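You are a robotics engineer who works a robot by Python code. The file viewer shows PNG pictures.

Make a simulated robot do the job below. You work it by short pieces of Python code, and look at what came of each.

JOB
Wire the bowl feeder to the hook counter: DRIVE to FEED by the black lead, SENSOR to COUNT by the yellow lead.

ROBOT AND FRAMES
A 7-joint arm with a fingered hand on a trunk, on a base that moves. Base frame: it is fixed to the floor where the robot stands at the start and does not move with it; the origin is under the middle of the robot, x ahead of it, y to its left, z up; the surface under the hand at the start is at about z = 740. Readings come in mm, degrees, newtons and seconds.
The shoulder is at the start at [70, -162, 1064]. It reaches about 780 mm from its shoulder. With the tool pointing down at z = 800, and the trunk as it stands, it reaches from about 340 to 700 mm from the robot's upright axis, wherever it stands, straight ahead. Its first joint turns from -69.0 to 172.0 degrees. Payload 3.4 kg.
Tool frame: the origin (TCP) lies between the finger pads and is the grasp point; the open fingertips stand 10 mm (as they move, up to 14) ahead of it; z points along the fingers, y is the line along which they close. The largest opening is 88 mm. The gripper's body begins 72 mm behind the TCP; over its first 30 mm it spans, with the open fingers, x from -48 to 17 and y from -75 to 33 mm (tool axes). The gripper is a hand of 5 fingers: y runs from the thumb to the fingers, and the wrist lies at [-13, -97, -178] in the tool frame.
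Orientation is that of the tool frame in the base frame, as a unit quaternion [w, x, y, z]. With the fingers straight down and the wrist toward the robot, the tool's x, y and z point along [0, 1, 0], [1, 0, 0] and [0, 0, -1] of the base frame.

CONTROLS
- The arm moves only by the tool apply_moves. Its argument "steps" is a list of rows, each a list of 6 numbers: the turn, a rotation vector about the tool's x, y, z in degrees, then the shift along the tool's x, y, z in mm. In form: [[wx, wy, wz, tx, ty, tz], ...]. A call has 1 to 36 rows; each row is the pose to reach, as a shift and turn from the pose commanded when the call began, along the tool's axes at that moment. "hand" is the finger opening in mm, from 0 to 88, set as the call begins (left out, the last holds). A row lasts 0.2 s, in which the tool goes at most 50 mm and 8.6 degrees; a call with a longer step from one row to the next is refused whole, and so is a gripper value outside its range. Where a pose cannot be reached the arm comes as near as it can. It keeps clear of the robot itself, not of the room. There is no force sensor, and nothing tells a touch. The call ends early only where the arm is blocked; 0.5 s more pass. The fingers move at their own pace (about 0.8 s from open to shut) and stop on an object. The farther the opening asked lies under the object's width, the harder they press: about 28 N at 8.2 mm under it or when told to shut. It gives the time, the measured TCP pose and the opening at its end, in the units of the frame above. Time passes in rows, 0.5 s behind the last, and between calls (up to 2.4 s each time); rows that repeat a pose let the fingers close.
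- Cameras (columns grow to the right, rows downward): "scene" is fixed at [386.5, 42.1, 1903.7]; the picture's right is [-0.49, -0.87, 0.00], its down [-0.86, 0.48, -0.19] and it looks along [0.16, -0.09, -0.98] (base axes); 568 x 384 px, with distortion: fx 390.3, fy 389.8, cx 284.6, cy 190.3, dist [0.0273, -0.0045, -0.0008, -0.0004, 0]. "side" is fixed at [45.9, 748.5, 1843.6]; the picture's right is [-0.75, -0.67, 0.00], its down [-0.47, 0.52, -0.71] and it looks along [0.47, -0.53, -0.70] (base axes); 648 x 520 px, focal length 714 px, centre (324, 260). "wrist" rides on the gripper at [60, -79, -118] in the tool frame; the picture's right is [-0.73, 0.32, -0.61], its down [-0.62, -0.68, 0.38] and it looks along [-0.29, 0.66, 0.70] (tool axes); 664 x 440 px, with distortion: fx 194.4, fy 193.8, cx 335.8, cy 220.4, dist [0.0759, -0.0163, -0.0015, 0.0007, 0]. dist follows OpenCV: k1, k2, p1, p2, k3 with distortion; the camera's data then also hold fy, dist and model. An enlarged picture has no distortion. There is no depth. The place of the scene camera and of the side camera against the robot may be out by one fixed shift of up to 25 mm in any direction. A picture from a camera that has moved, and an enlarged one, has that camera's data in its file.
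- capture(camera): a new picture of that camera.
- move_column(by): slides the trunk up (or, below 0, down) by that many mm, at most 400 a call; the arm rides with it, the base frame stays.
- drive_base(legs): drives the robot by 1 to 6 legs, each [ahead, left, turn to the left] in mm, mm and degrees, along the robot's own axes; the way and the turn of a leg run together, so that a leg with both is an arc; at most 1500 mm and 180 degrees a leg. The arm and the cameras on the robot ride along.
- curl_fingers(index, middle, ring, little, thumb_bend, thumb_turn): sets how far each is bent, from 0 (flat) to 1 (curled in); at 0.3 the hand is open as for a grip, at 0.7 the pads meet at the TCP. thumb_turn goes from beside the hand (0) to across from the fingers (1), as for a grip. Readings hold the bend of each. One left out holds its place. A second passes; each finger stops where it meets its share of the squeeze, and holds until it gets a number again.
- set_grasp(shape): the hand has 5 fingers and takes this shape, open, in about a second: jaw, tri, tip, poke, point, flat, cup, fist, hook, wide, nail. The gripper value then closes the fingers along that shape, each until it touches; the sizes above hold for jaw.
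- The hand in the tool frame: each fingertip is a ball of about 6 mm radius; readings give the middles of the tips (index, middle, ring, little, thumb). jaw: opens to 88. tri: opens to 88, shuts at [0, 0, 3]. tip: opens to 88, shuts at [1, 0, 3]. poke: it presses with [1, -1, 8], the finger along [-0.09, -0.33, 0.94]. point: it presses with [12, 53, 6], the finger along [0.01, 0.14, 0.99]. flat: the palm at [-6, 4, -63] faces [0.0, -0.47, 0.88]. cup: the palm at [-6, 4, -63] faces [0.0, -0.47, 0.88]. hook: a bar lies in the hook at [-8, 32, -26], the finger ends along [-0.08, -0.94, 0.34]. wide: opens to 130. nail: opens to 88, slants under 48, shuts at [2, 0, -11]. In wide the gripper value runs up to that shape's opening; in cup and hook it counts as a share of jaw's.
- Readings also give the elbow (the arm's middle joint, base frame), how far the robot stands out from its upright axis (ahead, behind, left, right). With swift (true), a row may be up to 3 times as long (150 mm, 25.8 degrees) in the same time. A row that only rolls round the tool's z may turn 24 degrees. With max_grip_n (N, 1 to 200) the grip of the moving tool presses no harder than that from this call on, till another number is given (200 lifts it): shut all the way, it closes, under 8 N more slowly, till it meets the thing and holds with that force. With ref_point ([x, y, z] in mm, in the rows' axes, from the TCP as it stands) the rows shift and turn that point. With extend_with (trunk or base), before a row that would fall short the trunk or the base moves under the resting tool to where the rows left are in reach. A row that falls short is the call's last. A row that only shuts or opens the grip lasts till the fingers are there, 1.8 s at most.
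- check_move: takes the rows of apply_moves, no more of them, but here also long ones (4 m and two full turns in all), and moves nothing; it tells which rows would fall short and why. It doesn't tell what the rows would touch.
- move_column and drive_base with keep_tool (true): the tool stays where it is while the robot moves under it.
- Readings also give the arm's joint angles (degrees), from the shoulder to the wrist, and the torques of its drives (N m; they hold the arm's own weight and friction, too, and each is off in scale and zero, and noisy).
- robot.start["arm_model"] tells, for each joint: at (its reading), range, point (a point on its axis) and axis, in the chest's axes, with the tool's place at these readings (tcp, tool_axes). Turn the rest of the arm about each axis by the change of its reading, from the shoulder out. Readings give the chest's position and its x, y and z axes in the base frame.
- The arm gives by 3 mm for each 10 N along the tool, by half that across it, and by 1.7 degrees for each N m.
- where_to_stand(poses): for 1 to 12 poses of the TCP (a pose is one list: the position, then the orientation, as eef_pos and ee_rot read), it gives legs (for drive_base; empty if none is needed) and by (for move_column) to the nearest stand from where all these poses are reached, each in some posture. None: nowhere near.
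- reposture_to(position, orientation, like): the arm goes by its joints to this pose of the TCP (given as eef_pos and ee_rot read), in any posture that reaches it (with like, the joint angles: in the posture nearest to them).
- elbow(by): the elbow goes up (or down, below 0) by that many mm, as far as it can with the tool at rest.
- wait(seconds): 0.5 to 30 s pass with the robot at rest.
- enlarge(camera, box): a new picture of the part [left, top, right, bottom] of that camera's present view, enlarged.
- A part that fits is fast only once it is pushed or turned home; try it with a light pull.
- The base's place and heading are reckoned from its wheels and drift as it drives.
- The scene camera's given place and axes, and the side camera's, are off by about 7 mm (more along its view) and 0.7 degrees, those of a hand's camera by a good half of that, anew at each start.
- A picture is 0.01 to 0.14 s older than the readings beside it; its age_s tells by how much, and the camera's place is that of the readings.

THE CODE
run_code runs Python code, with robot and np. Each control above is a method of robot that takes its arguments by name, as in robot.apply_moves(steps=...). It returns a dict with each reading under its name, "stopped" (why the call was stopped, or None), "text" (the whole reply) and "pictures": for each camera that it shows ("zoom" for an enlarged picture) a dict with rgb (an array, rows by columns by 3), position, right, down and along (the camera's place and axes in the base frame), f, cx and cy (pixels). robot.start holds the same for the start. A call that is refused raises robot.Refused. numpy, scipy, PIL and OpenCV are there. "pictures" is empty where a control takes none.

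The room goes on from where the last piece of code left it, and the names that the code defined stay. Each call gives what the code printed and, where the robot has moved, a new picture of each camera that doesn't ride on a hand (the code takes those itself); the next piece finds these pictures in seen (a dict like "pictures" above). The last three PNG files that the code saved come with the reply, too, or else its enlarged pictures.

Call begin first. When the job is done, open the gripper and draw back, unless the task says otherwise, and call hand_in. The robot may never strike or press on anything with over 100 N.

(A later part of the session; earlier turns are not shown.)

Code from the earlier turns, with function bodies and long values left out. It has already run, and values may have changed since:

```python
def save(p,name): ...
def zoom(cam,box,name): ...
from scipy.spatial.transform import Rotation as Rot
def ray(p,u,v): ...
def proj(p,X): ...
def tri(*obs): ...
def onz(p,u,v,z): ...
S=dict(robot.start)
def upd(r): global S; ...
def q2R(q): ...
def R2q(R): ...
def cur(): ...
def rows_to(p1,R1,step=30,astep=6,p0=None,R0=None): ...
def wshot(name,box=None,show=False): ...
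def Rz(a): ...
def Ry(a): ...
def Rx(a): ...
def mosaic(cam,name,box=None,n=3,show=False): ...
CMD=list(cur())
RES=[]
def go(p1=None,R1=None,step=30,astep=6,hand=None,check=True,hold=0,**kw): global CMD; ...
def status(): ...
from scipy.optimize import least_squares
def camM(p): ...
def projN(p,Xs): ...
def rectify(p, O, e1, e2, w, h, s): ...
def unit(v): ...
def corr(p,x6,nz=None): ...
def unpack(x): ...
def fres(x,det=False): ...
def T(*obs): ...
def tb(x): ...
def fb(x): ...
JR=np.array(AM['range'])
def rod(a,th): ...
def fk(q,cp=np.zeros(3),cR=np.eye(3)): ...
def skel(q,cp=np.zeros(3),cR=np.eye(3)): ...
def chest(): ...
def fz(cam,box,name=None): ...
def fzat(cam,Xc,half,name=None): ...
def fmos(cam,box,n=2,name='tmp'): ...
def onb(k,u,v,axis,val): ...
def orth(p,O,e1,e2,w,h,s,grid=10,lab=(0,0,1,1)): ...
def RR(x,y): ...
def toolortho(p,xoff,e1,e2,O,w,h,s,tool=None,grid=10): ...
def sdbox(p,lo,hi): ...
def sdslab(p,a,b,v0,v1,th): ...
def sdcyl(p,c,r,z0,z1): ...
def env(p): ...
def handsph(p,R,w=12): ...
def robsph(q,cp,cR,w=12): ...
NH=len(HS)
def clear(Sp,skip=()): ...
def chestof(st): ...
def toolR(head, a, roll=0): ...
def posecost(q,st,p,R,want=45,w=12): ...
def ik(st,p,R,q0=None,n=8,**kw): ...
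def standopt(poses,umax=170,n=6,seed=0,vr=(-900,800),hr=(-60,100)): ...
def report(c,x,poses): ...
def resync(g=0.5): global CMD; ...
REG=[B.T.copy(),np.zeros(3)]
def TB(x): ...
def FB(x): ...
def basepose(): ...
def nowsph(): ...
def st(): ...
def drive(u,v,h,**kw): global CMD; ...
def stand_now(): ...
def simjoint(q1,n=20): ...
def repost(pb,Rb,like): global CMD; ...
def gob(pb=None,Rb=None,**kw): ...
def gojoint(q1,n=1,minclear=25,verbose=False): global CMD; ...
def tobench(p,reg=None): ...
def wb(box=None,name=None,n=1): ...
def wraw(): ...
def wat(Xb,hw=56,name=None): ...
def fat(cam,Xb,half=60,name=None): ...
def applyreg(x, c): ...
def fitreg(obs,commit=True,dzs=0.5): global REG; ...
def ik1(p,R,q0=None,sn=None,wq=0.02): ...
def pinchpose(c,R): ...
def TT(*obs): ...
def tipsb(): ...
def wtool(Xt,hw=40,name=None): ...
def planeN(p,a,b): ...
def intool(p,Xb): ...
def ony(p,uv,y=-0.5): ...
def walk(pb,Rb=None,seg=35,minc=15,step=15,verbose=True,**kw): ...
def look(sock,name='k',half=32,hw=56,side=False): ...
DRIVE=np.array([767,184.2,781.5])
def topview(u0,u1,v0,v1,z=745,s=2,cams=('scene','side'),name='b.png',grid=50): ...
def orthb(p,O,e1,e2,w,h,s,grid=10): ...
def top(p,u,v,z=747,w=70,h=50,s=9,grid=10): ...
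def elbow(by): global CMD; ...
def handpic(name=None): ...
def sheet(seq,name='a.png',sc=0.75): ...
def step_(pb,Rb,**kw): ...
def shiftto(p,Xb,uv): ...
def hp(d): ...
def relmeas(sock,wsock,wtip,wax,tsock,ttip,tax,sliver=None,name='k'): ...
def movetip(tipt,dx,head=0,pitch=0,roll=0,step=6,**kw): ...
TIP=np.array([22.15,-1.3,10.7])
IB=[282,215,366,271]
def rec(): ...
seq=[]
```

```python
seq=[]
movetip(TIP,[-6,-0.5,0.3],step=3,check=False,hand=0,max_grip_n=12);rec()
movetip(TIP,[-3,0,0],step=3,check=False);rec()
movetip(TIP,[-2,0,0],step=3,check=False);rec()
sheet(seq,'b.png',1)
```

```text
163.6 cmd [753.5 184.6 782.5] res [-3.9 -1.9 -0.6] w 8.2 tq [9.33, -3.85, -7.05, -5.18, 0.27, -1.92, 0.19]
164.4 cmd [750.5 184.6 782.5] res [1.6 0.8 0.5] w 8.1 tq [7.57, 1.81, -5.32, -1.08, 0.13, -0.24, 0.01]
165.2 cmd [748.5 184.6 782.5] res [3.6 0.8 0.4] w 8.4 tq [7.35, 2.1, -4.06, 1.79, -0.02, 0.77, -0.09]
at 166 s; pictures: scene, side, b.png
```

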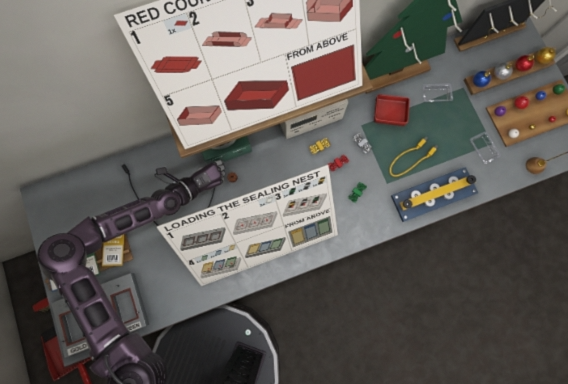

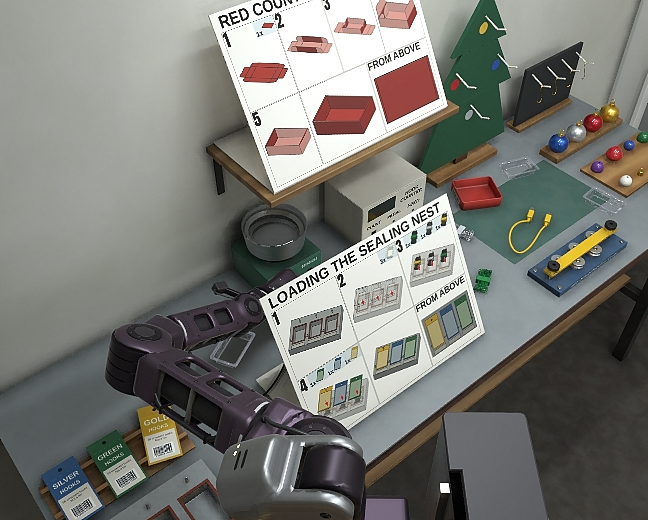

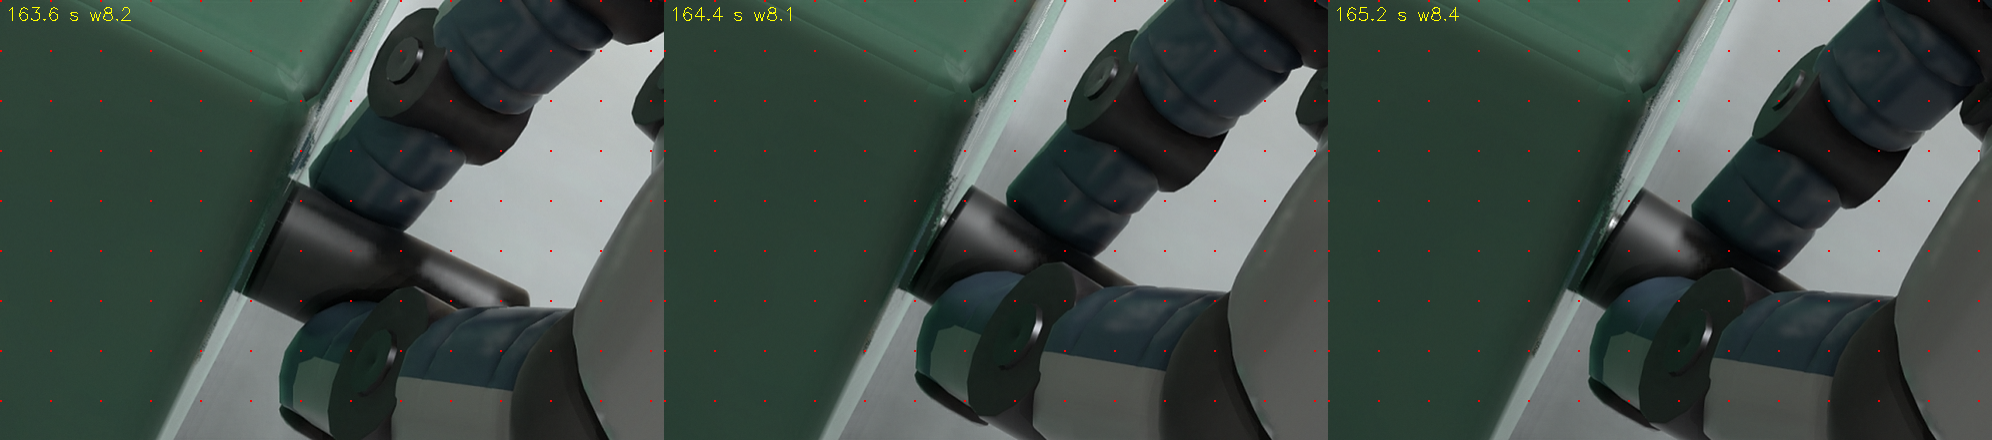

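```python
seq=[]
movetip(TIP,[6,0,0],step=3,check=False);rec()
movetip(TIP,[-3,0,0],step=3,check=False);rec()
go(hand=26,hold=3,check=False);rec();print(S['fingertips'][0],S['fingertips'][4])
sheet(seq,'b.png',1)
```

```text
166.8 cmd [754.5 184.6 782.5] res [-0.8  0.3  1.5] w 9.0 tq [7.01, 1.11, -5.27, -1.94, 0.11, -0.27, 0.03]
167.3 cmd [751.5 184.6 782.5] res [1.8 0.3 1.5] w 9.0 tq [7.44, 2.37, -4.66, 0.23, -0.04, 0.14, -0.1]
168.9 cmd [751.5 184.6 782.5] res [0.3 0.2 0.9] w 27.1 tq [7.79, 1.03, -6.23, -0.94, 0.19, -0.32, 0.0]
[-0.5, 18.7, 3.2] [0.4, -20.1, 2.3]
at 169 s; pictures: scene, side, b.png
```

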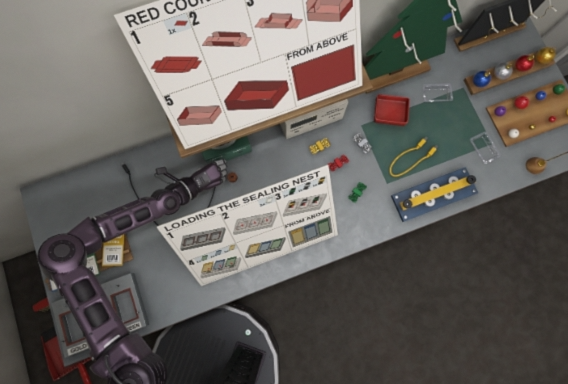

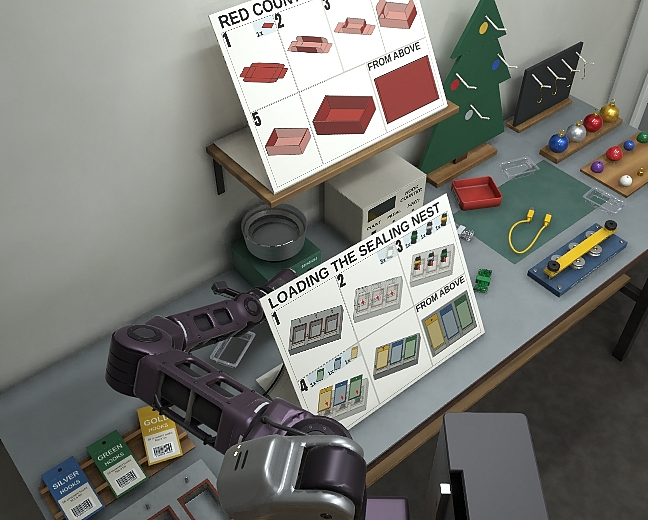

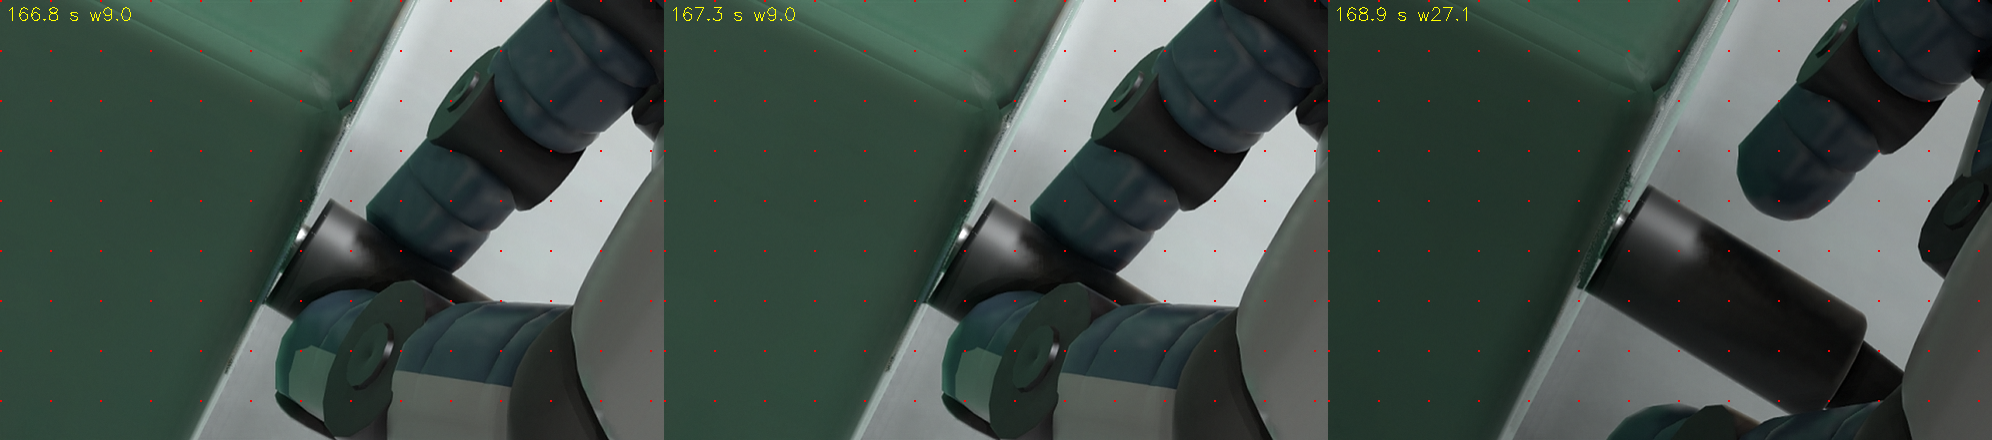

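```python
seq=[]
movetip(TIP,[-2,0,-0.7],check=False)
go(hand=0,max_grip_n=20,hold=4,check=False);rec()
movetip(TIP,[3,0,0],step=3,check=False);rec()
movetip(TIP,[3,0,0],step=3,check=False);rec()
movetip(TIP,[1.5,0,0],step=3,check=False);rec()
movetip(TIP,[-5.5,0,0],step=3,check=False);rec()
go(hand=26,hold=3,check=False);rec()
sheet(seq,'b.png',0.8)
```

```text
171.9 cmd [749.5 184.6 781.8] res [ 1.4 -0.7 -0.4] w 6.4 tq [8.07, 0.93, -5.57, -1.27, 0.13, -0.4, 0.01]
172.5 cmd [752.5 184.6 781.8] res [-0.9 -0.6  0. ] w 6.4 tq [8.8, -0.88, -6.19, -2.79, 0.21, -0.97, 0.17]
173.1 cmd [755.5 184.6 781.8] res [-4.4  0.1  0.2] w 6.3 tq [8.62, -0.9, -5.75, -4.06, 0.19, -1.41, 0.18]
173.8 cmd [757.  184.6 781.8] res [-4.4 -1.9  0.4] w 6.0 tq [9.18, -1.99, -6.68, -5.13, 0.21, -1.74, 0.23]
174.8 cmd [751.5 184.6 781.8] res [ 0.2 -1.  -0.2] w 6.1 tq [9.19, -1.36, -5.5, -2.85, 0.08, -1.02, 0.12]
176.8 cmd [751.5 184.6 781.8] res [ 1.2 -0.8  0. ] w 25.8 tq [7.79, 1.71, -6.14, -0.59, 0.21, -0.31, 0.02]
at 177 s; pictures: scene, side, b.png
```

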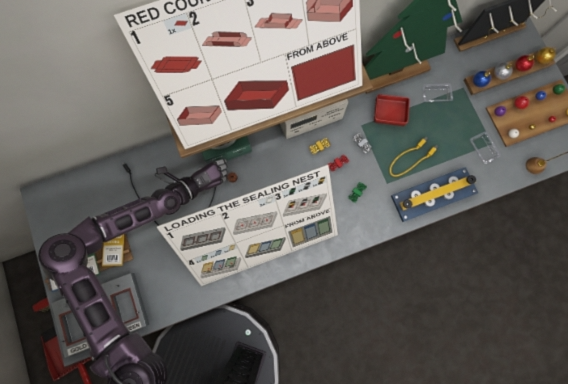

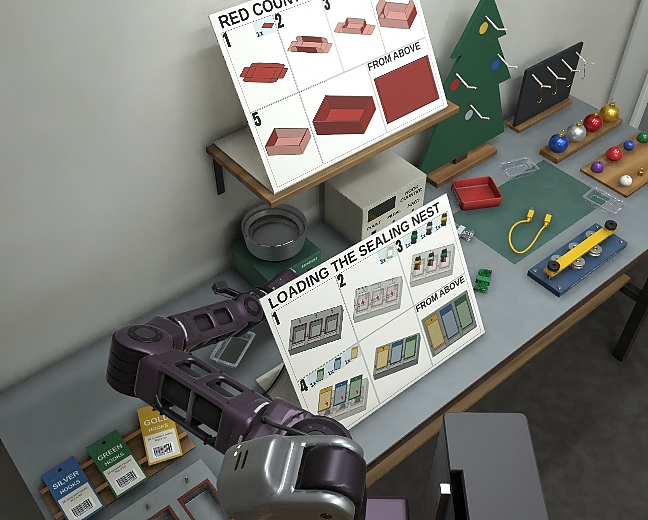

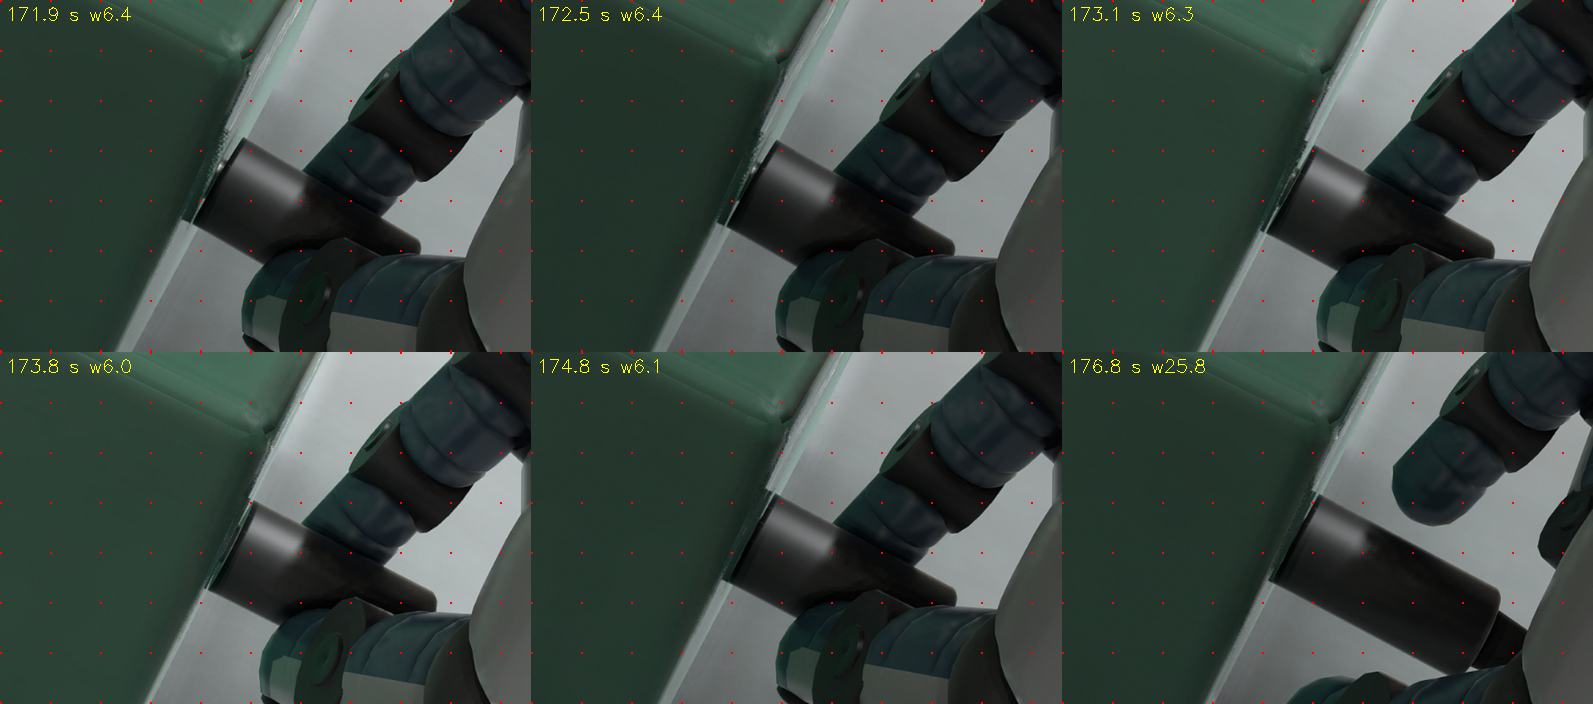

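```python
R0=REG[0]@CMD[1]
gob(TB(CMD[0])+[-8,12,28],step=8);st();resync()
p=wat(DRIVE+[-20,0,0],60,'d1');save(p,'a.png')
walk([738,260,850]);walk([740,380,900],toolR(0,25,-15));walk([720,540,1020],toolR(10,25,-10))
topview(540,900,130,600,s=1.7)
```

```text
tcp [744.1 196.7 810.5] res [ 0.5 -0.   0.7 -0.2  0.2  0. ] w 26.1 J [  96   26  117  103   35   -9 -106] elbow [ 593.  569. 1047.] cz 1031.9 | arm [(53.9, 'sign', 7), (65.0, 'leg', 0)] hand [(15.9, 'bowl', 0), (17.2, 'feeder', 0)]
tcp [739.2 260.3 849.1] res [ 1.2  0.1 -0.9 -0.1  0.  -0.1] w 26.1 J [  99   13  112  111   35   -1 -104] elbow [ 561.  632. 1069.] cz 1031.9 | arm [(57.8, 'sign', 5), (100.7, 'leg', 0)] hand [(49.4, 'feeder', 0), (54.8, 'bowl', 0)]
tcp [739.8 379.  900.8] res [-0.4 -0.9  0.8 -0.  -0.3 -0.1] w 26.1 J [110  -5 110 116  31  13 -98] elbow [ 489.  694. 1129.] cz 1028.9 | arm [(97.8, 'sign', 0), (143.1, 'wall', 2)] hand [(86.1, 'sign', 22), (129.9, 'blister', 17)]
tcp [ 719.5  541.3 1020.3] res [-0.3  1.3  0.3 -0.1  0.3  0.3] w 26.1 J [152  -7 147 109 -44  48 -40] elbow [ 389.  608. 1291.] cz 1027.9 | arm [(182.3, 'wall', 2), (217.1, 'nest', 16)] hand [(176.3, 'wall', 0), (185.4, 'sign', 13)]
at 193 s; pictures: scene, side, a.png, b.png
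```

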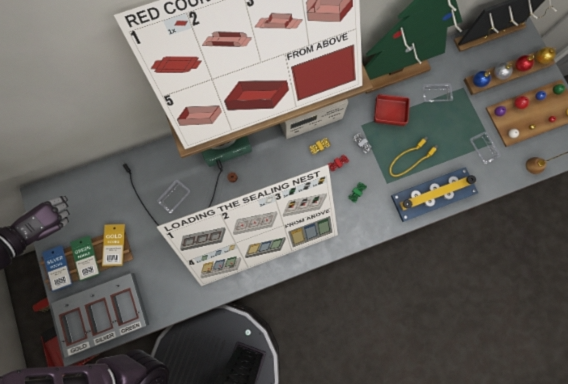

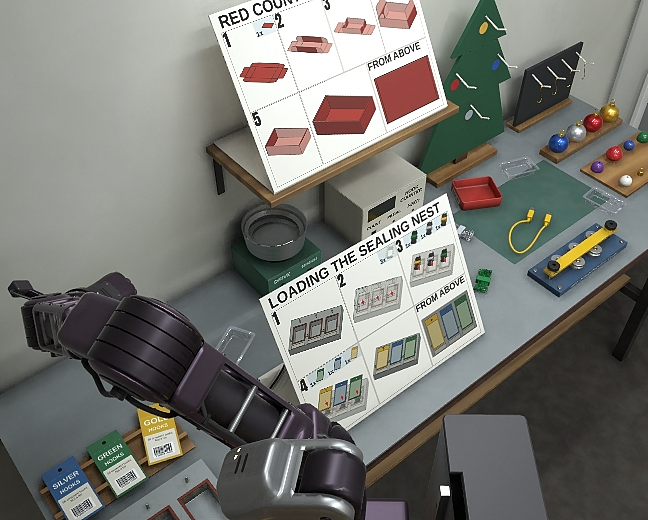

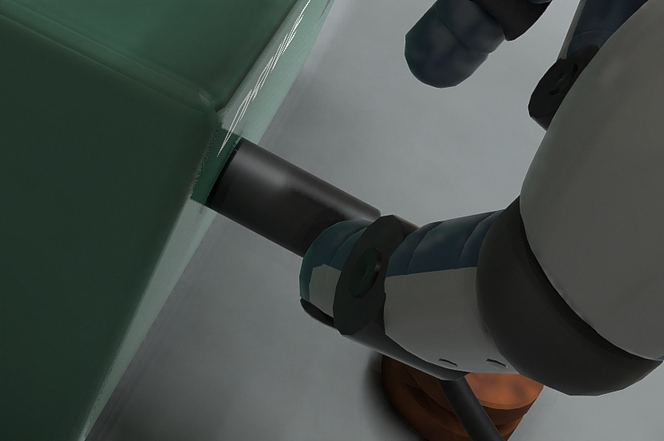

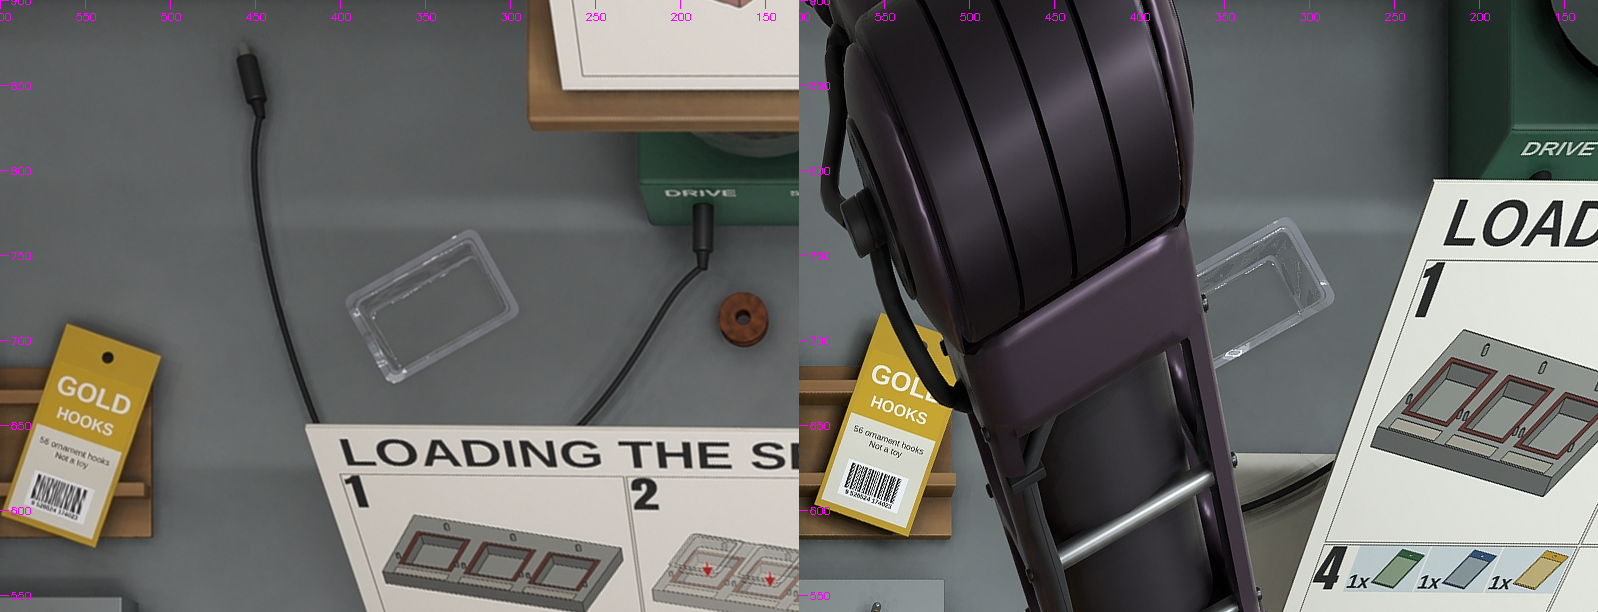

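```python
def toolRP(head,pitch,a,roll): return Rz(head)@Ry(-pitch)@toolR(0,a,roll)
pp=[(np.array([853,452,749.]),toolR(14,25,0)),(np.array([770,440,900.]),toolRP(10,15,25,15)),(np.array([690,420,1070.]),toolRP(0,40,25,45))]
for u0,h in((150,0),(150,15),(150,30)):
  for qs0 in([70,10,-10,50,150,60,-100.],[70,10,10,50,-60,-60,80.],[70,20,-60,50,30,-60,80.]):
    x0=np.r_[520,1050,np.tile(qs0,3)]
    f=lambda x:np.concatenate([posecost(x[2+7*k:9+7*k],[u0,x[0],h,x[1]],*P_) for k,P_ in enumerate(pp)]+[(x[2+7*k:9+7*k]-x[9+7*k:16+7*k])*0.02 for k in range(2)])
    s=least_squares(f,x0,x_scale=np.r_[5,5,np.ones(21)],bounds=(np.r_[300,900,np.tile(JR[:,0],3)],np.r_[570,1400,np.tile(JR[:,1],3)]),max_nfev=40)
    x=np.r_[u0,s.x[0],h,s.x[1:]];print('cost %.1f'%s.cost,np.round(x[:4]),[np.round(x[4+7*k:11+7*k]).astype(int).tolist() for k in range(3)],np.round(skel(x[4:11],*chestof(x[:4]))[0][3]))
pf=[(np.array([752,-185,782.]),toolR(0,25,60)),(np.array([715,-190,800.]),toolR(0,25,60)),(np.array([680,-170,1050.]),toolRP(0,35,25,55))]
for u0,h in((100,0),(100,15),(100,30)):
  for qs0 in([70,40,-80,70,150,-30,-60.],[70,40,-80,70,-30,30,80.]):
    x0=np.r_[-200,1100,np.tile(qs0,3)]
    f=lambda x:np.concatenate([posecost(x[2+7*k:9+7*k],[u0,x[0],h,x[1]],*P_) for k,P_ in enumerate(pf)]+[(x[2+7*k:9+7*k]-x[9+7*k:16+7*k])*0.02 for k in range(2)])
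    s=least_squares(f,x0,x_scale=np.r_[5,5,np.ones(21)],bounds=(np.r_[-600,900,np.tile(JR[:,0],3)],np.r_[300,1400,np.tile(JR[:,1],3)]),max_nfev=40)
    x=np.r_[u0,s.x[0],h,s.x[1:]];print('F cost %.1f'%s.cost,np.round(x[:4]),[np.round(x[4+7*k:11+7*k]).astype(int).tolist() for k in range(3)],np.round(skel(x[4:11],*chestof(x[:4]))[0][3]))
```

```text
cost 4642.4 [ 150.  511.    0. 1164.] [[57, -13, -27, 13, 150, 54, -55], [32, -22, 2, 89, 141, 81, -90], [21, -23, 1, 131, 164, 81, -87]] [ 484.  431. 1024.]
cost 428.5 [ 150.  570.    0. 1127.] [[60, -8, -29, 16, -22, -58, 118], [36, -23, 13, 96, -38, -81, 76], [61, 57, -49, 131, 37, -79, 167]] [496. 465. 999.]
cost 133.5 [ 150.  570.    0. 1081.] [[71, 1, -88, 28, 33, -68, 128], [103, 32, -115, 97, 55, -73, 170], [79, 59, -60, 129, 46, -78, 170]] [512. 434. 982.]
cost 2325.1 [ 150.  469.   15. 1195.] [[54, -3, -20, 14, 147, 56, -50], [28, -18, 13, 96, 138, 79, -89], [18, -23, 14, 138, 164, 81, -91]] [ 508.  425. 1037.]
cost 106.6 [ 150.  570.   15. 1183.] [[48, 5, -3, 27, -38, -58, 115], [31, -16, 30, 103, -34, -77, 71], [6, 64, 0, 138, 29, -76, 163]] [504. 475. 999.]
cost 146.4 [ 150.  570.   15. 1179.] [[62, 17, -97, 29, 39, -59, 141], [78, 55, -100, 103, 35, -78, 172], [7, 65, 0, 139, 30, -76, 163]] [ 533.  441. 1036.]
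cost 1123.1 [ 150.  424.   30. 1217.] [[53, 0, 49, 15, 88, 51, -51], [26, -17, 27, 100, 135, 76, -89], [18, -23, 28, 143, 164, 81, -92]] [ 523.  430. 1045.]
cost 47.6 [ 150.  570.   30. 1233.] [[39, 12, 28, 31, -54, -50, 112], [28, -11, 52, 106, -28, -70, 66], [-34, 47, 39, 141, 25, -67, 152]] [ 508.  504. 1016.]
cost 107.1 [ 150.  570.   30. 1236.] [[46, 30, -64, 30, 18, -56, 140], [30, 70, -54, 105, 23, -77, 169], [-34, 46, 39, 140, 25, -67, 152]] [ 538.  454. 1051.]
F cost 961.5 [ 100.    5.    0. 1235.] [[61, 18, -106, 15, 138, -40, 86], [68, 32, -116, 45, 133, -29, 99], [112, 52, -147, 110, 164, 27, 67]] [ 430. -223. 1082.]
F cost 41.5 [ 100.  -58.    0. 1190.] [[71, 22, -115, 39, -53, 33, -70], [78, 32, -122, 63, -67, 25, -51], [45, 45, -42, 117, 35, -67, 157]] [ 445. -309. 1084.]
F cost 483.0 [ 100.  -40.   15. 1290.] [[51, 28, -93, 16, 137, -34, 83], [60, 43, -117, 49, 145, -18, 94], [105, 68, -147, 116, 164, 39, 60]] [ 452. -237. 1108.]
F cost 41.5 [ 100. -129.   15. 1270.] [[59, 28, -110, 35, -51, 23, -70], [67, 38, -122, 61, -77, 14, -36], [17, 42, -22, 121, 16, -67, 158]] [ 471. -320. 1115.]
F cost 25.6 [ 100.   66.   30. 1215.] [[40, 66, -85, 40, 149, -37, 76], [38, 78, -87, 60, 148, -27, 80], [35, 117, -76, 117, 150, 14, 75]] [ 461. -224. 1103.]
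F cost 41.1 [ 100. -159.   30. 1310.] [[45, 39, -90, 35, -60, 20, -70], [49, 50, -102, 60, -95, 12, -25], [-3, 18, 14, 123, 11, -67, 131]] [ 483. -321. 1127.]
at 193 s; pictures: none, as the robot has not moved
```

```python
def optst(poses,u0,h,qs0,v0,z0,vb=(-900,600),tag=''):
    n=len(poses);x0=np.r_[v0,z0,np.concatenate([np.clip(qs0[min(k,len(qs0)-1)],JR[:,0]+1,JR[:,1]-1) for k in range(n)])]
    f=lambda x:np.concatenate([posecost(x[2+7*k:9+7*k],[u0,x[0],h,x[1]],*P_) for k,P_ in enumerate(poses)]+[(x[2+7*k:9+7*k]-x[9+7*k:16+7*k])*0.02 for k in range(n-1)])
    s=least_squares(f,x0,x_scale=np.r_[5,5,np.ones(7*n)],bounds=(np.r_[vb[0],900,np.tile(JR[:,0],n)],np.r_[vb[1],1420,np.tile(JR[:,1],n)]),max_nfev=40)
    x=np.r_[u0,s.x[0],h,s.x[1:]];print(tag,'cost %.1f'%s.cost,np.round(x[:4]))
    for k in range(n):
        q=x[4+7*k:11+7*k];Sp=robsph(q,*chestof(x[:4]))[0];print('     ',np.round(q).astype(int),'el',np.round(skel(q,*chestof(x[:4]))[0][3]),clear(Sp[NH-5:])[:2])
    return x
for roll in(0,20,40):
  for h in(50,):
    pf=[(np.array([752,-185,782.]),toolR(0,25,roll)),(np.array([715,-190,800.]),toolR(0,25,roll)),(np.array([670,-200,1070.]),toolRP(0,20,25,roll))]
    optst(pf,130,h,[np.array([85,30,115,70,20,-30,-100.])],-150,1250,tag='roll %d'%roll)
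```

```text
roll 0 cost 538.4 [ 130.   94.   50. 1137.]
      [ 93  39 135  91  -6 -12 -61] el [ 605.   82. 1129.] [(18.2, 'sign', 9), (19.2, 'shelf', 11)]
      [ 117   52  137  102   34  -25 -122] el [ 599.    6. 1198.] [(-3.2, 'sign', 7), (34.9, 'shelf', 9)]
      [144  20  91 133 -26 -33 -64] el [ 504.   88. 1364.] [(115.0, 'shelf', 0), (119.3, 'sign2', 0)]
roll 20 cost 137.8 [ 130.    4.   50. 1125.]
      [ 99  32 130  99 -55 -27  -6] el [ 598.   28. 1145.] [(20.6, 'shelf', 10), (20.9, 'sign', 9)]
      [130  49 134 110   7 -18 -95] el [ 586.  -86. 1230.] [(39.5, 'sign', 7), (41.9, 'shelf', 8)]
      [144   9  90 136 -64 -38 -24] el [ 469.   38. 1369.] [(124.9, 'shelf', 0), (128.8, 'sign2', 0)]
roll 40 cost 80.6 [ 130.  -33.   50. 1211.]
      [ 75  33 136  84 -53 -51  13] el [ 589.  -21. 1127.] [(27.3, 'shelf', 10), (29.0, 'sign', 11)]
      [ 81  33 136  96 -50 -53   2] el [ 595.  -19. 1152.] [(39.0, 'sign', 10), (40.8, 'shelf', 9)]
      [138  26  97 136 -59 -60 -27] el [ 537.  -50. 1406.] [(123.6, 'shelf', 0), (129.2, 'sign2', 0)]
at 193 s; pictures: none, as the robot has not moved
```

```python
pk=[(np.array([853,452,749.]),toolR(14,25,0)),(np.array([830,450,800.]),toolRP(10,5,25,10)),(np.array([800,440,830.]),toolRP(0,20,25,45))]
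for u0,h,vmax in((200,0,520),(200,-15,520),(170,0,560),(170,-15,560),(200,15,520)):
    optst(pk,u0,h,[np.array([71,10,-88,40,40,-68,128.])],500,1100,vb=(300,vmax))
pf=[(np.array([752,-185,782.]),toolR(0,25,60)),(np.array([715,-190,800.]),toolR(0,25,60)),(np.array([690,-200,850.]),toolRP(0,20,25,50))]
for u0,h in((130,0),(160,0),(160,-15)):
    optst(pf,u0,h,[np.array([60,50,-85,50,130,-37,86.])],0,1150,tag='F')
```

```text
cost 148.8 [ 200.  520.    0. 1173.]
      [ 61  -8 -91  20  28 -63 139] el [ 533.  429. 1026.] [(35.8, 'sign', 13), (49.4, 'wall', 2)]
      [  82    7 -127   63   59  -63  170] el [ 573.  345. 1116.] [(38.4, 'sign', 15), (73.6, 'wall', 2)]
      [ 23 -20  16  91 -10 -70  89] el [408. 460. 915.] [(31.3, 'sign', 8), (94.6, 'nest', 14)]
 cost 1603.1 [ 200.  520.  -15. 1073.]
      [ 70 -23 -92  20  32 -69 129] el [511. 423. 979.] [(30.3, 'sign', 13), (52.4, 'wall', 2)]
      [  99  -16 -139   57   85  -57  159] el [ 534.  369. 1097.] [(33.7, 'sign', 13), (74.9, 'wall', 2)]
      [ 78  19 -93  88  45 -58 172] el [ 490.  201. 1008.] [(-38.8, 'sign', 11), (1.3, 'leg', 11)]
 cost 1296.8 [ 170.  560.    0. 1139.]
      [  71   -4 -126   23   63  -57  139] el [ 525.  444. 1026.] [(44.8, 'sign', 15), (51.1, 'wall', 2)]
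      [  88    9 -133   61   67  -57  163] el [ 547.  370. 1112.] [(41.7, 'sign', 13), (74.1, 'wall', 2)]
      [ 60  39 -78  87  37 -53 165] el [ 466.  227. 1018.] [(-38.5, 'sign', 10), (4.7, 'leg', 11)]
 cost 657.6 [170. 560. -15. 974.]
      [  85  -19 -107   23   58  -71  122] el [500. 436. 943.] [(31.1, 'sign', 15), (50.2, 'wall', 2)]
      [ 109  -12 -139   53   99  -58  143] el [ 496.  394. 1052.] [(34.9, 'sign', 12), (74.7, 'wall', 2)]
      [ 122    3 -147   82  101  -20  168] el [ 460.  317. 1119.] [(-7.9, 'sign', 8), (94.0, 'leg', 9)]
 cost 112.5 [ 200.  520.   15. 1241.]
      [ 54   9 -89  24  26 -60 148] el [ 554.  430. 1058.] [(39.2, 'sign', 13), (49.2, 'wall', 2)]
      [  66   28 -108   66   39  -68  171] el [ 588.  332. 1117.] [(36.4, 'sign', 15), (73.5, 'wall', 2)]
      [ 19 -16  37  90  -4 -62  81] el [408. 481. 964.] [(32.8, 'sign', 7), (114.2, 'leg', 7)]
F cost 24.4 [ 130.  154.    0. 1106.]
      [ 67  44 -78  36 110 -59  89] el [ 422. -202. 1018.] [(23.8, 'tree', 2), (45.8, 'counter', 0)]
      [ 65  57 -78  57 107 -57 100] el [ 377. -249. 1031.] [(53.9, 'tree', 2), (82.1, 'counter', 2)]
      [ 63  74 -80  89  83 -33 121] el [ 301. -295. 1061.] [(71.6, 'shelf', 2), (98.3, 'sign2', 2)]
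F cost 24.1 [ 160.  193.    0. 1122.]
      [ 63  49 -77  36 113 -59  83] el [ 432. -181. 1028.] [(23.8, 'tree', 2), (45.8, 'counter', 0)]
      [ 61  61 -77  56 111 -56  92] el [ 385. -224. 1045.] [(53.9, 'tree', 2), (82.1, 'counter', 2)]
      [ 58  79 -79  87  94 -28 108] el [ 305. -265. 1081.] [(71.6, 'shelf', 2), (98.3, 'sign2', 2)]
F cost 24.4 [ 160.  157.  -15. 1081.]
      [ 75  29 -89  36 113 -60  92] el [ 418. -207. 1009.] [(23.8, 'tree', 2), (45.8, 'counter', 0)]
      [ 76  41 -89  57 108 -58 102] el [ 373. -255. 1021.] [(53.9, 'tree', 2), (82.1, 'counter', 2)]
      [ 79  58 -93  89  82 -37 123] el [ 297. -302. 1044.] [(71.6, 'shelf', 2), (98.3, 'sign2', 2)]
at 193 s; pictures: none, as the robot has not moved
```

```python
def column(by,**kw):
    global CMD
    z0=cur()[0][2];r=upd(robot.move_column(by=float(by),**kw))
    if kw.get('keep_tool'): resync(.6)
    else: CMD=[CMD[0]+[0,0,by],CMD[1]];resync(.7)
    if r['stopped']: print('STOPPED',r['stopped']);CMD=list(cur())
    st();return r
x=optst(pk[:1],175,15,[np.array([48,5,-3,35,-38,-58,115.])],540,1200,vb=(300,555))
x=optst(pk[:1],175,25,[np.array([48,5,-3,35,-38,-58,115.])],540,1200,vb=(300,555))
column(200)
for m in simjoint(np.array([50,10,0,90,-38,-58,100.]),10):print(m)
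```

```text
cost 2.1 [ 175.  555.   15. 1204.]
      [ 42   6 -15  35 -29 -63 120] el [510. 453. 995.] [(44.8, 'sign', 14), (48.9, 'wall', 2)]
 cost 2.1 [ 175.  555.   25. 1234.]
      [ 35  16 -13  39 -25 -62 123] el [ 515.  451. 1006.] [(44.9, 'sign', 14), (48.9, 'wall', 2)]
tcp [ 720.2  538.7 1218.2] res [-0.3  1.3  0.3 -0.1  0.3  0.3] w 26.1 J [152  -7 147 108 -44  48 -40] elbow [ 389.  608. 1490.] cz 1226.7 | arm [(181.1, 'wall', 2), (325.5, 'sign', 16)] hand [(175.2, 'wall', 0), (294.7, 'sign', 11)]
((175.5, 'wall', 0), array([ 718.,  538., 1219.]))
((127.0, 'wall', 17), array([ 767.,  461., 1216.]))
((90.5, 'wall', 17), array([ 800.,  387., 1246.]))
((69.9, 'wall', 17), array([ 818.,  340., 1306.]))
((58.7, 'wall', 17), array([ 831.,  338., 1382.]))
((51.3, 'wall', 17), array([ 841.,  389., 1450.]))
((42.2, 'wall', 0), array([ 852.,  487., 1485.]))
((31.8, 'wall', 0), array([ 857.,  613., 1465.]))
((35.0, 'wall', 0), array([ 849.,  739., 1383.]))
((61.8, 'wall', 0), array([ 820.,  835., 1247.]))
at 196 s; pictures: scene, side
```

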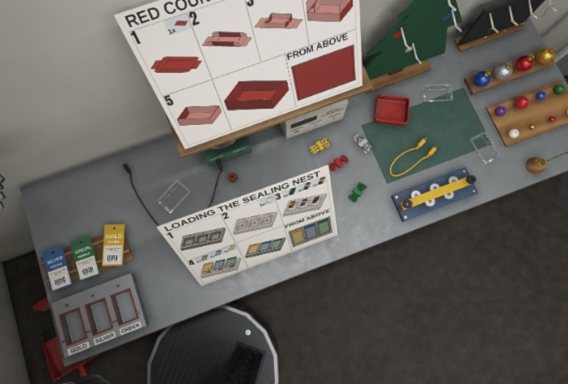

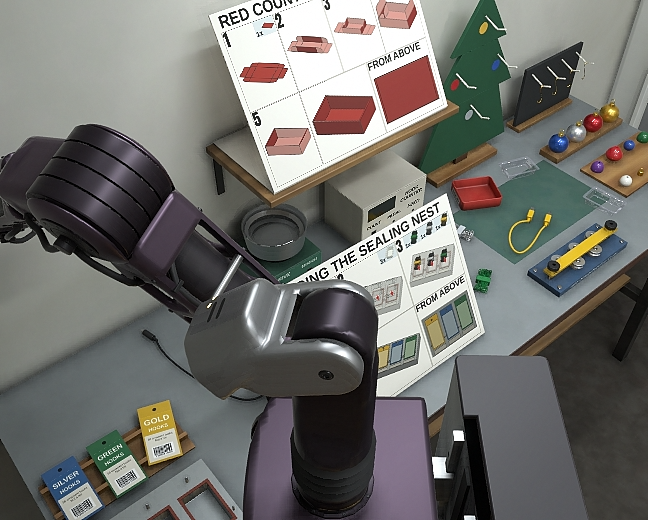

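```python
def simpath(qs,sn=None,n=6):
    sn=stand_now() if sn is None else sn;q0=np.array(S['joint angles'])
    for q1 in qs:
        q1=np.array(q1,float);r=[robsph(q0+(q1-q0)*t,*chestof(sn),30) for t in np.linspace(0,1,n)]
        print(q1.astype(int),min(clear(x[0])[0] for x in r),np.round(r[-1][1]));q0=q1
qs=[[120,0,105,125,-44,20,0],[65,5,50,125,-40,-25,55],[35,15,0,110,-30,-60,110]]
simpath(qs)
for q in qs: gojoint(q,2,minclear=70);st()
```

```text
[120   0 105 125 -44  20   0] (101.9, 'sign2', 17) [ 660.  267. 1193.]
[ 65   5  50 125 -40 -25  55] (101.9, 'sign2', 17) [ 735.  390. 1419.]
[ 35  15   0 110 -30 -60 110] (98.6, 'wall', 0) [ 769.  792. 1221.]
tcp [ 662.2  267.4 1195.5] res  w 26.1 J [120   0 105 125 -43  20  -1] elbow [ 496.  657. 1377.] cz 1228.6 | arm [(195.0, 'sign2', 0), (200.2, 'sign', 0)] hand [(101.9, 'sign2', 17), (122.1, 'shelf', 17)]
tcp [ 736.4  390.8 1421.3] res  w 25.9 J [ 145   -3  120  125 -124   72   83] elbow [ 427.  611. 1475.] cz 1229.9 | arm [(224.2, 'wall', 0), (267.5, 'sign2', 0)] hand [(156.7, 'wall', 17), (211.7, 'sign2', 11)]
Traceback (most recent call last):
  File "code62", line 9, in <module>
    for q in qs: gojoint(q,2,minclear=70);st()
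                 ~~~~~~~^^^^^^^^^^^^^^^^^
  File "code26", line 9, in gojoint
    r=upd(robot.reposture_to(position=[float(x) for x in tc],orientation=R2q(tR),like=[float(x) for x in q]));CMD=list(cur());RES.clear()
          ~~~~~~~~~~~~~~~~~~^^^^^^^^^^^^^^^^^^^^^^^^^^^^^^^^^^^^^^^^^^^^^^^^^^^^^^^^^^^^^^^^^^^^^^^^^^^^^^^^
Refused: it found no way there; nothing moved
at 203 s; pictures: scene, side
```

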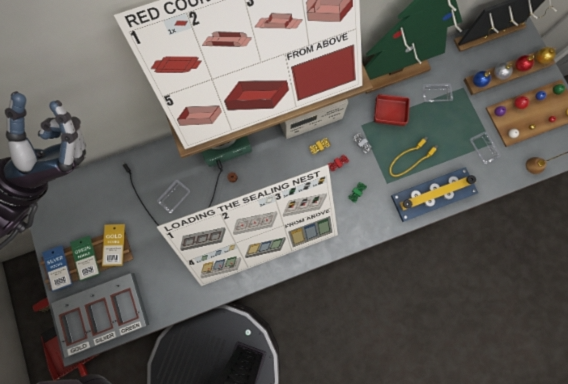

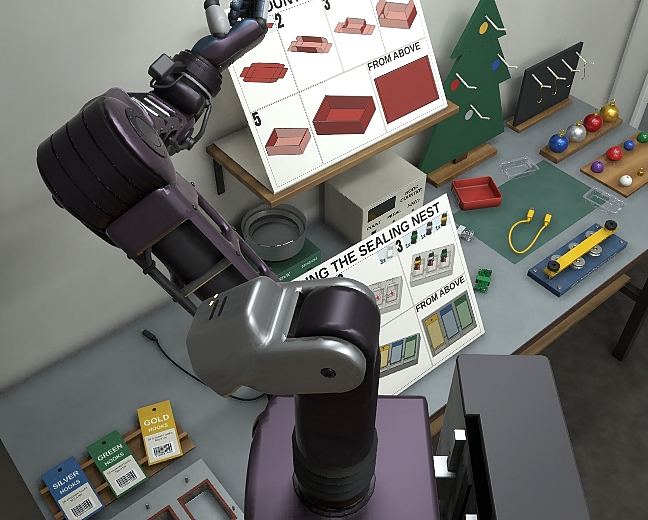

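```python
def swivel(q0,sgn,n=14,dstep=15):
    sn=stand_now();cp,cR=chestof(sn);pt,ax,tc,tR=skel(q0,cp,cR);q=np.array(q0,float);out=[]
    for i in range(n*5):
        pt,ax,_,_=skel(q,cp,cR);sh=pt[1];a=unit(pt[5]-sh);el=sh+Rot.from_rotvec(a*np.radians(sgn*dstep/5)).apply(pt[3]-sh)
        def f(x):
            p_,_,t_,R_=skel(x,cp,cR);return np.r_[t_-tc,Rot.from_matrix(R_@tR.T).as_rotvec(degrees=True)*3,(p_[3]-el)*.2,(x-q)*.001]
        q=least_squares(f,q).x
        if i%5==4: out.append(q.copy());print(np.round(q).astype(int),np.round(skel(q,cp,cR)[0][3]),clear(robsph(q,cp,cR)[0][NH:])[0])
    return out
o=swivel(S['joint angles'],-1,9)
```

```text
[ 136   -4   98  118 -104   61   95] [ 444.  629. 1452.] (244.6, 'wall', 0)
[ 125   -5   88  118 -100   47   99] [ 466.  661. 1406.] (244.6, 'wall', 0)
[113  -3  78 118 -96  34 102] [ 490.  678. 1355.] (244.6, 'wall', 0)
[101   0  69 118 -92  20 104] [ 514.  680. 1301.] (244.6, 'wall', 0)
[ 91   5  60 118 -83   6 101] [ 537.  667. 1248.] (244.6, 'wall', 0)
[ 81  12  52 118  84   7 -60] [ 556.  639. 1199.] (244.5, 'wall', 0)
[ 71  20  46 118  92  21 -62] [ 571.  599. 1159.] (213.6, 'sign', 9)
[ 63  28  40 118  96  35 -60] [ 581.  549. 1129.] (154.7, 'sign', 9)
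[ 54  38  36 118 100  48 -57] [ 585.  492. 1111.] (100.3, 'sign', 9)
at 203 s; pictures: none, as the robot has not moved
```

```python
elbow(-150);elbow(-130)
```

```text
tcp [ 660.8  297.2 1495.4] res  w 25.9 J [110  -3  76 118 -96  31 103] elbow [ 497.  680. 1342.] cz 1228.4 | arm [(240.2, 'wall', 0), (254.4, 'sign2', 0)] hand [(228.3, 'wall', 17), (239.4, 'sign2', 11)]
tcp [ 661.6  297.2 1493.8] res  w 25.9 J [ 89   8  56 116 -56   2  74] elbow [ 546.  658. 1226.] cz 1212.6 | arm [(239.6, 'wall', 0), (254.4, 'sign2', 0)] hand [(227.8, 'wall', 17), (239.0, 'sign2', 11)]
at 206 s; pictures: scene, side
```

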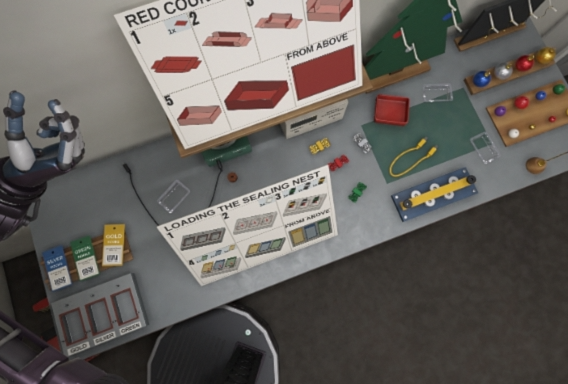

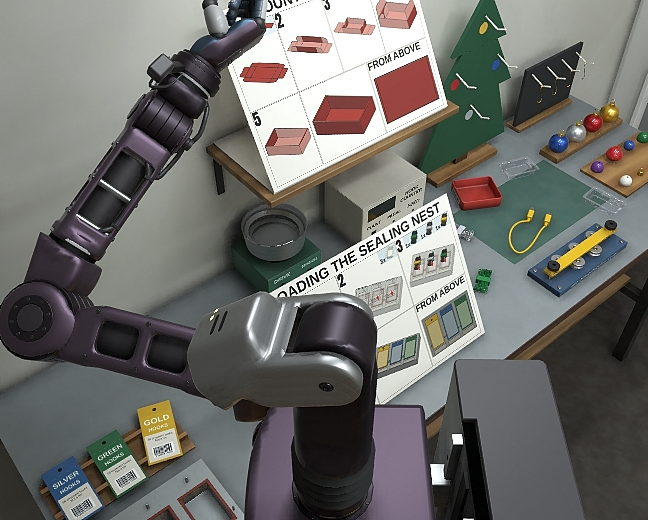

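```python
def gojoint(q1,n=None,minclear=25,tol=22,verbose=False):
    global CMD
    q1=np.array(q1,float)
    for it in range(12):
        q0=np.array(S['joint angles']);d=np.abs(q1-q0).max()
        m=min(x[0] for x in simjoint(q1,12))
        if m[0]<minclear: raise RuntimeError('too near %s'%(m,))
        k=max(1,np.ceil(d/25));q=q0+(q1-q0)/k;_,_,tc,tR=skel(q,*chest())
        r=upd(robot.reposture_to(position=[float(x) for x in tc],orientation=R2q(tR),like=[float(x) for x in q]));CMD=list(cur());RES.clear()
        dv=np.array(S['joint angles'])-q
        if verbose or r['stopped']: print(r['stopped'],np.round(q).astype(int),'dev',np.round(dv).astype(int))
        if r['stopped']: raise RuntimeError('stopped')
        if np.abs(dv[:4]).max()>tol: st();raise RuntimeError('other posture')
        if k==1: break
    st()
qs=[[68,12,35,116,-50,-32,85],[45,18,0,105,-30,-60,110]]
simpath(qs)
for q in qs: gojoint(q,minclear=60,verbose=True)
```

```text
[ 68  12  35 116 -50 -32  85] (150.2, 'wall', 17) [ 745.  447. 1486.]
[ 45  18   0 105 -30 -60 110] (84.5, 'wall', 0) [ 795.  780. 1281.]
None [ 79  10  45 116 -53 -15  80] dev [-1  0  0  0 -1  0  2]
None [ 68  12  35 116 -50 -32  85] dev [ 1 -1  0  0  0  1 -2]
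tcp [ 746.8  449.8 1488.3] res  w 25.9 J [ 69  11  35 116 -50 -31  83] elbow [ 543.  643. 1130.] cz 1213.0 | arm [(209.1, 'wall', 0), (242.7, 'sign', 14)] hand [(151.1, 'wall', 17), (261.2, 'sign2', 13)]
None [ 57  14  18 110 -40 -46  96] dev [ 1 -3  2  0  0  2 -4]
None [ 45  18   0 105 -30 -60 110] dev [ 0  1 -1  0  0 -1  0]
tcp [ 795.9  782.  1280.8] res  w 25.9 J [ 45  19  -1 105 -30 -61 110] elbow [ 521.  581. 1028.] cz 1213.0 | arm [(165.4, 'sign', 14), (188.4, 'nest', 15)] hand [(88.9, 'wall', 0), (439.0, 'sign', 24)]
at 211 s; pictures: scene, side
```

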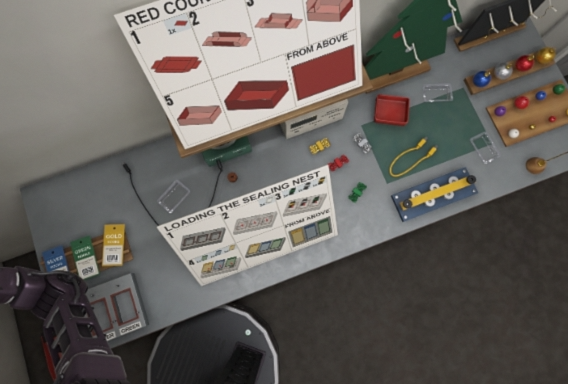

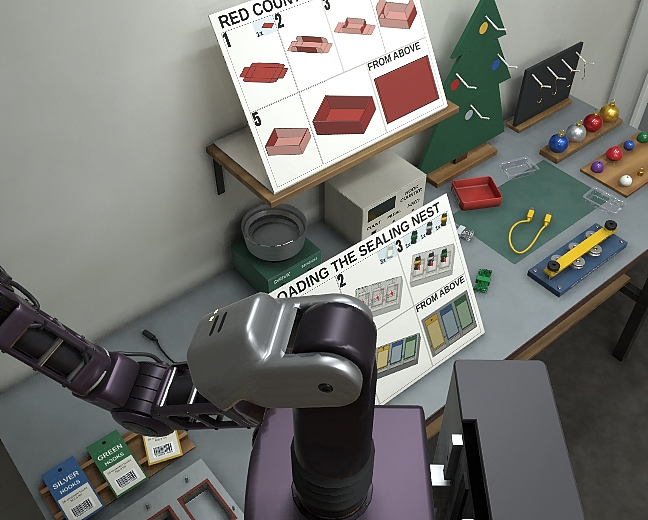

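```python
def simdrive(q,st1,st0=None,n=8):
    st0=stand_now() if st0 is None else np.array(st0,float);st1=np.array(st1,float);m=[]
    mid=np.r_[st1[:2],st0[2],st1[3]]
    for a,b in((st0,mid),(mid,st1)):
        for t in np.linspace(0,1,n):
            Sp,tc,_=robsph(np.array(q,float),*chestof(a+(b-a)*t),30);m.append(clear(Sp)[0])
    print(min(m),'end tcp',np.round(tc))
for q in([30,10,0,125,-30,-60,110],[25,8,0,115,-30,-65,110],[20,8,0,110,-30,-65,110]):
    simdrive(q,[175,555,20,1313],np.r_[basepose(),1313]);simpath([q],np.r_[basepose(),1313])
```

```text
(81.3, 'sign', 39) end tcp [ 796.  503. 1341.]
[ 30  10   0 125 -30 -60 110] (87.1, 'wall', 0) [ 698.  782. 1341.]
(51.8, 'wall', 0) end tcp [ 832.  506. 1215.]
[ 25   8   0 115 -30 -65 110] (87.1, 'wall', 0) [ 727.  802. 1215.]
(51.2, 'wall', 0) end tcp [ 832.  501. 1135.]
[ 20   8   0 110 -30 -65 110] (87.1, 'wall', 0) [ 730.  798. 1135.]
at 211 s; pictures: none, as the robot has not moved
```

```python
column(100);gojoint([26,9,0,125,-30,-63,110],minclear=60)
simdrive(S['joint angles'],[175,550,20,S['chest position'][2]])
drive(175,550,20);st()
```

```text
tcp [ 796.   781.8 1380.5] res  w 25.9 J [ 45  19  -1 106 -30 -61 111] elbow [ 522.  578. 1127.] cz 1314.0 | arm [(191.0, 'wall', 0), (194.4, 'sign', 14)] hand [(89.2, 'wall', 0), (490.5, 'sign2', 13)]
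tcp [ 698.4  783.4 1294.6] res  w 25.9 J [ 26  13  -3 126 -30 -66 115] elbow [ 456.  545. 1057.] cz 1313.9 | arm [(165.1, 'sign', 14), (217.8, 'nest', 15)] hand [(182.5, 'wall', 0), (427.8, 'sign', 24)]
(77.4, 'sign', 39) end tcp [ 796.  498. 1297.]
drive None [171.3  552.83  19.01]
tcp [ 796.9  487.5 1296.6] res  w 25.9 J [ 26  13  -3 126 -30 -66 114] elbow [ 466.  408. 1058.] cz 1313.9 | arm [(78.6, 'sign', 14), (130.9, 'leg', 14)] hand [(93.0, 'wall', 0), (221.1, 'sign2', 13)]
at 217 s; pictures: scene, side
```

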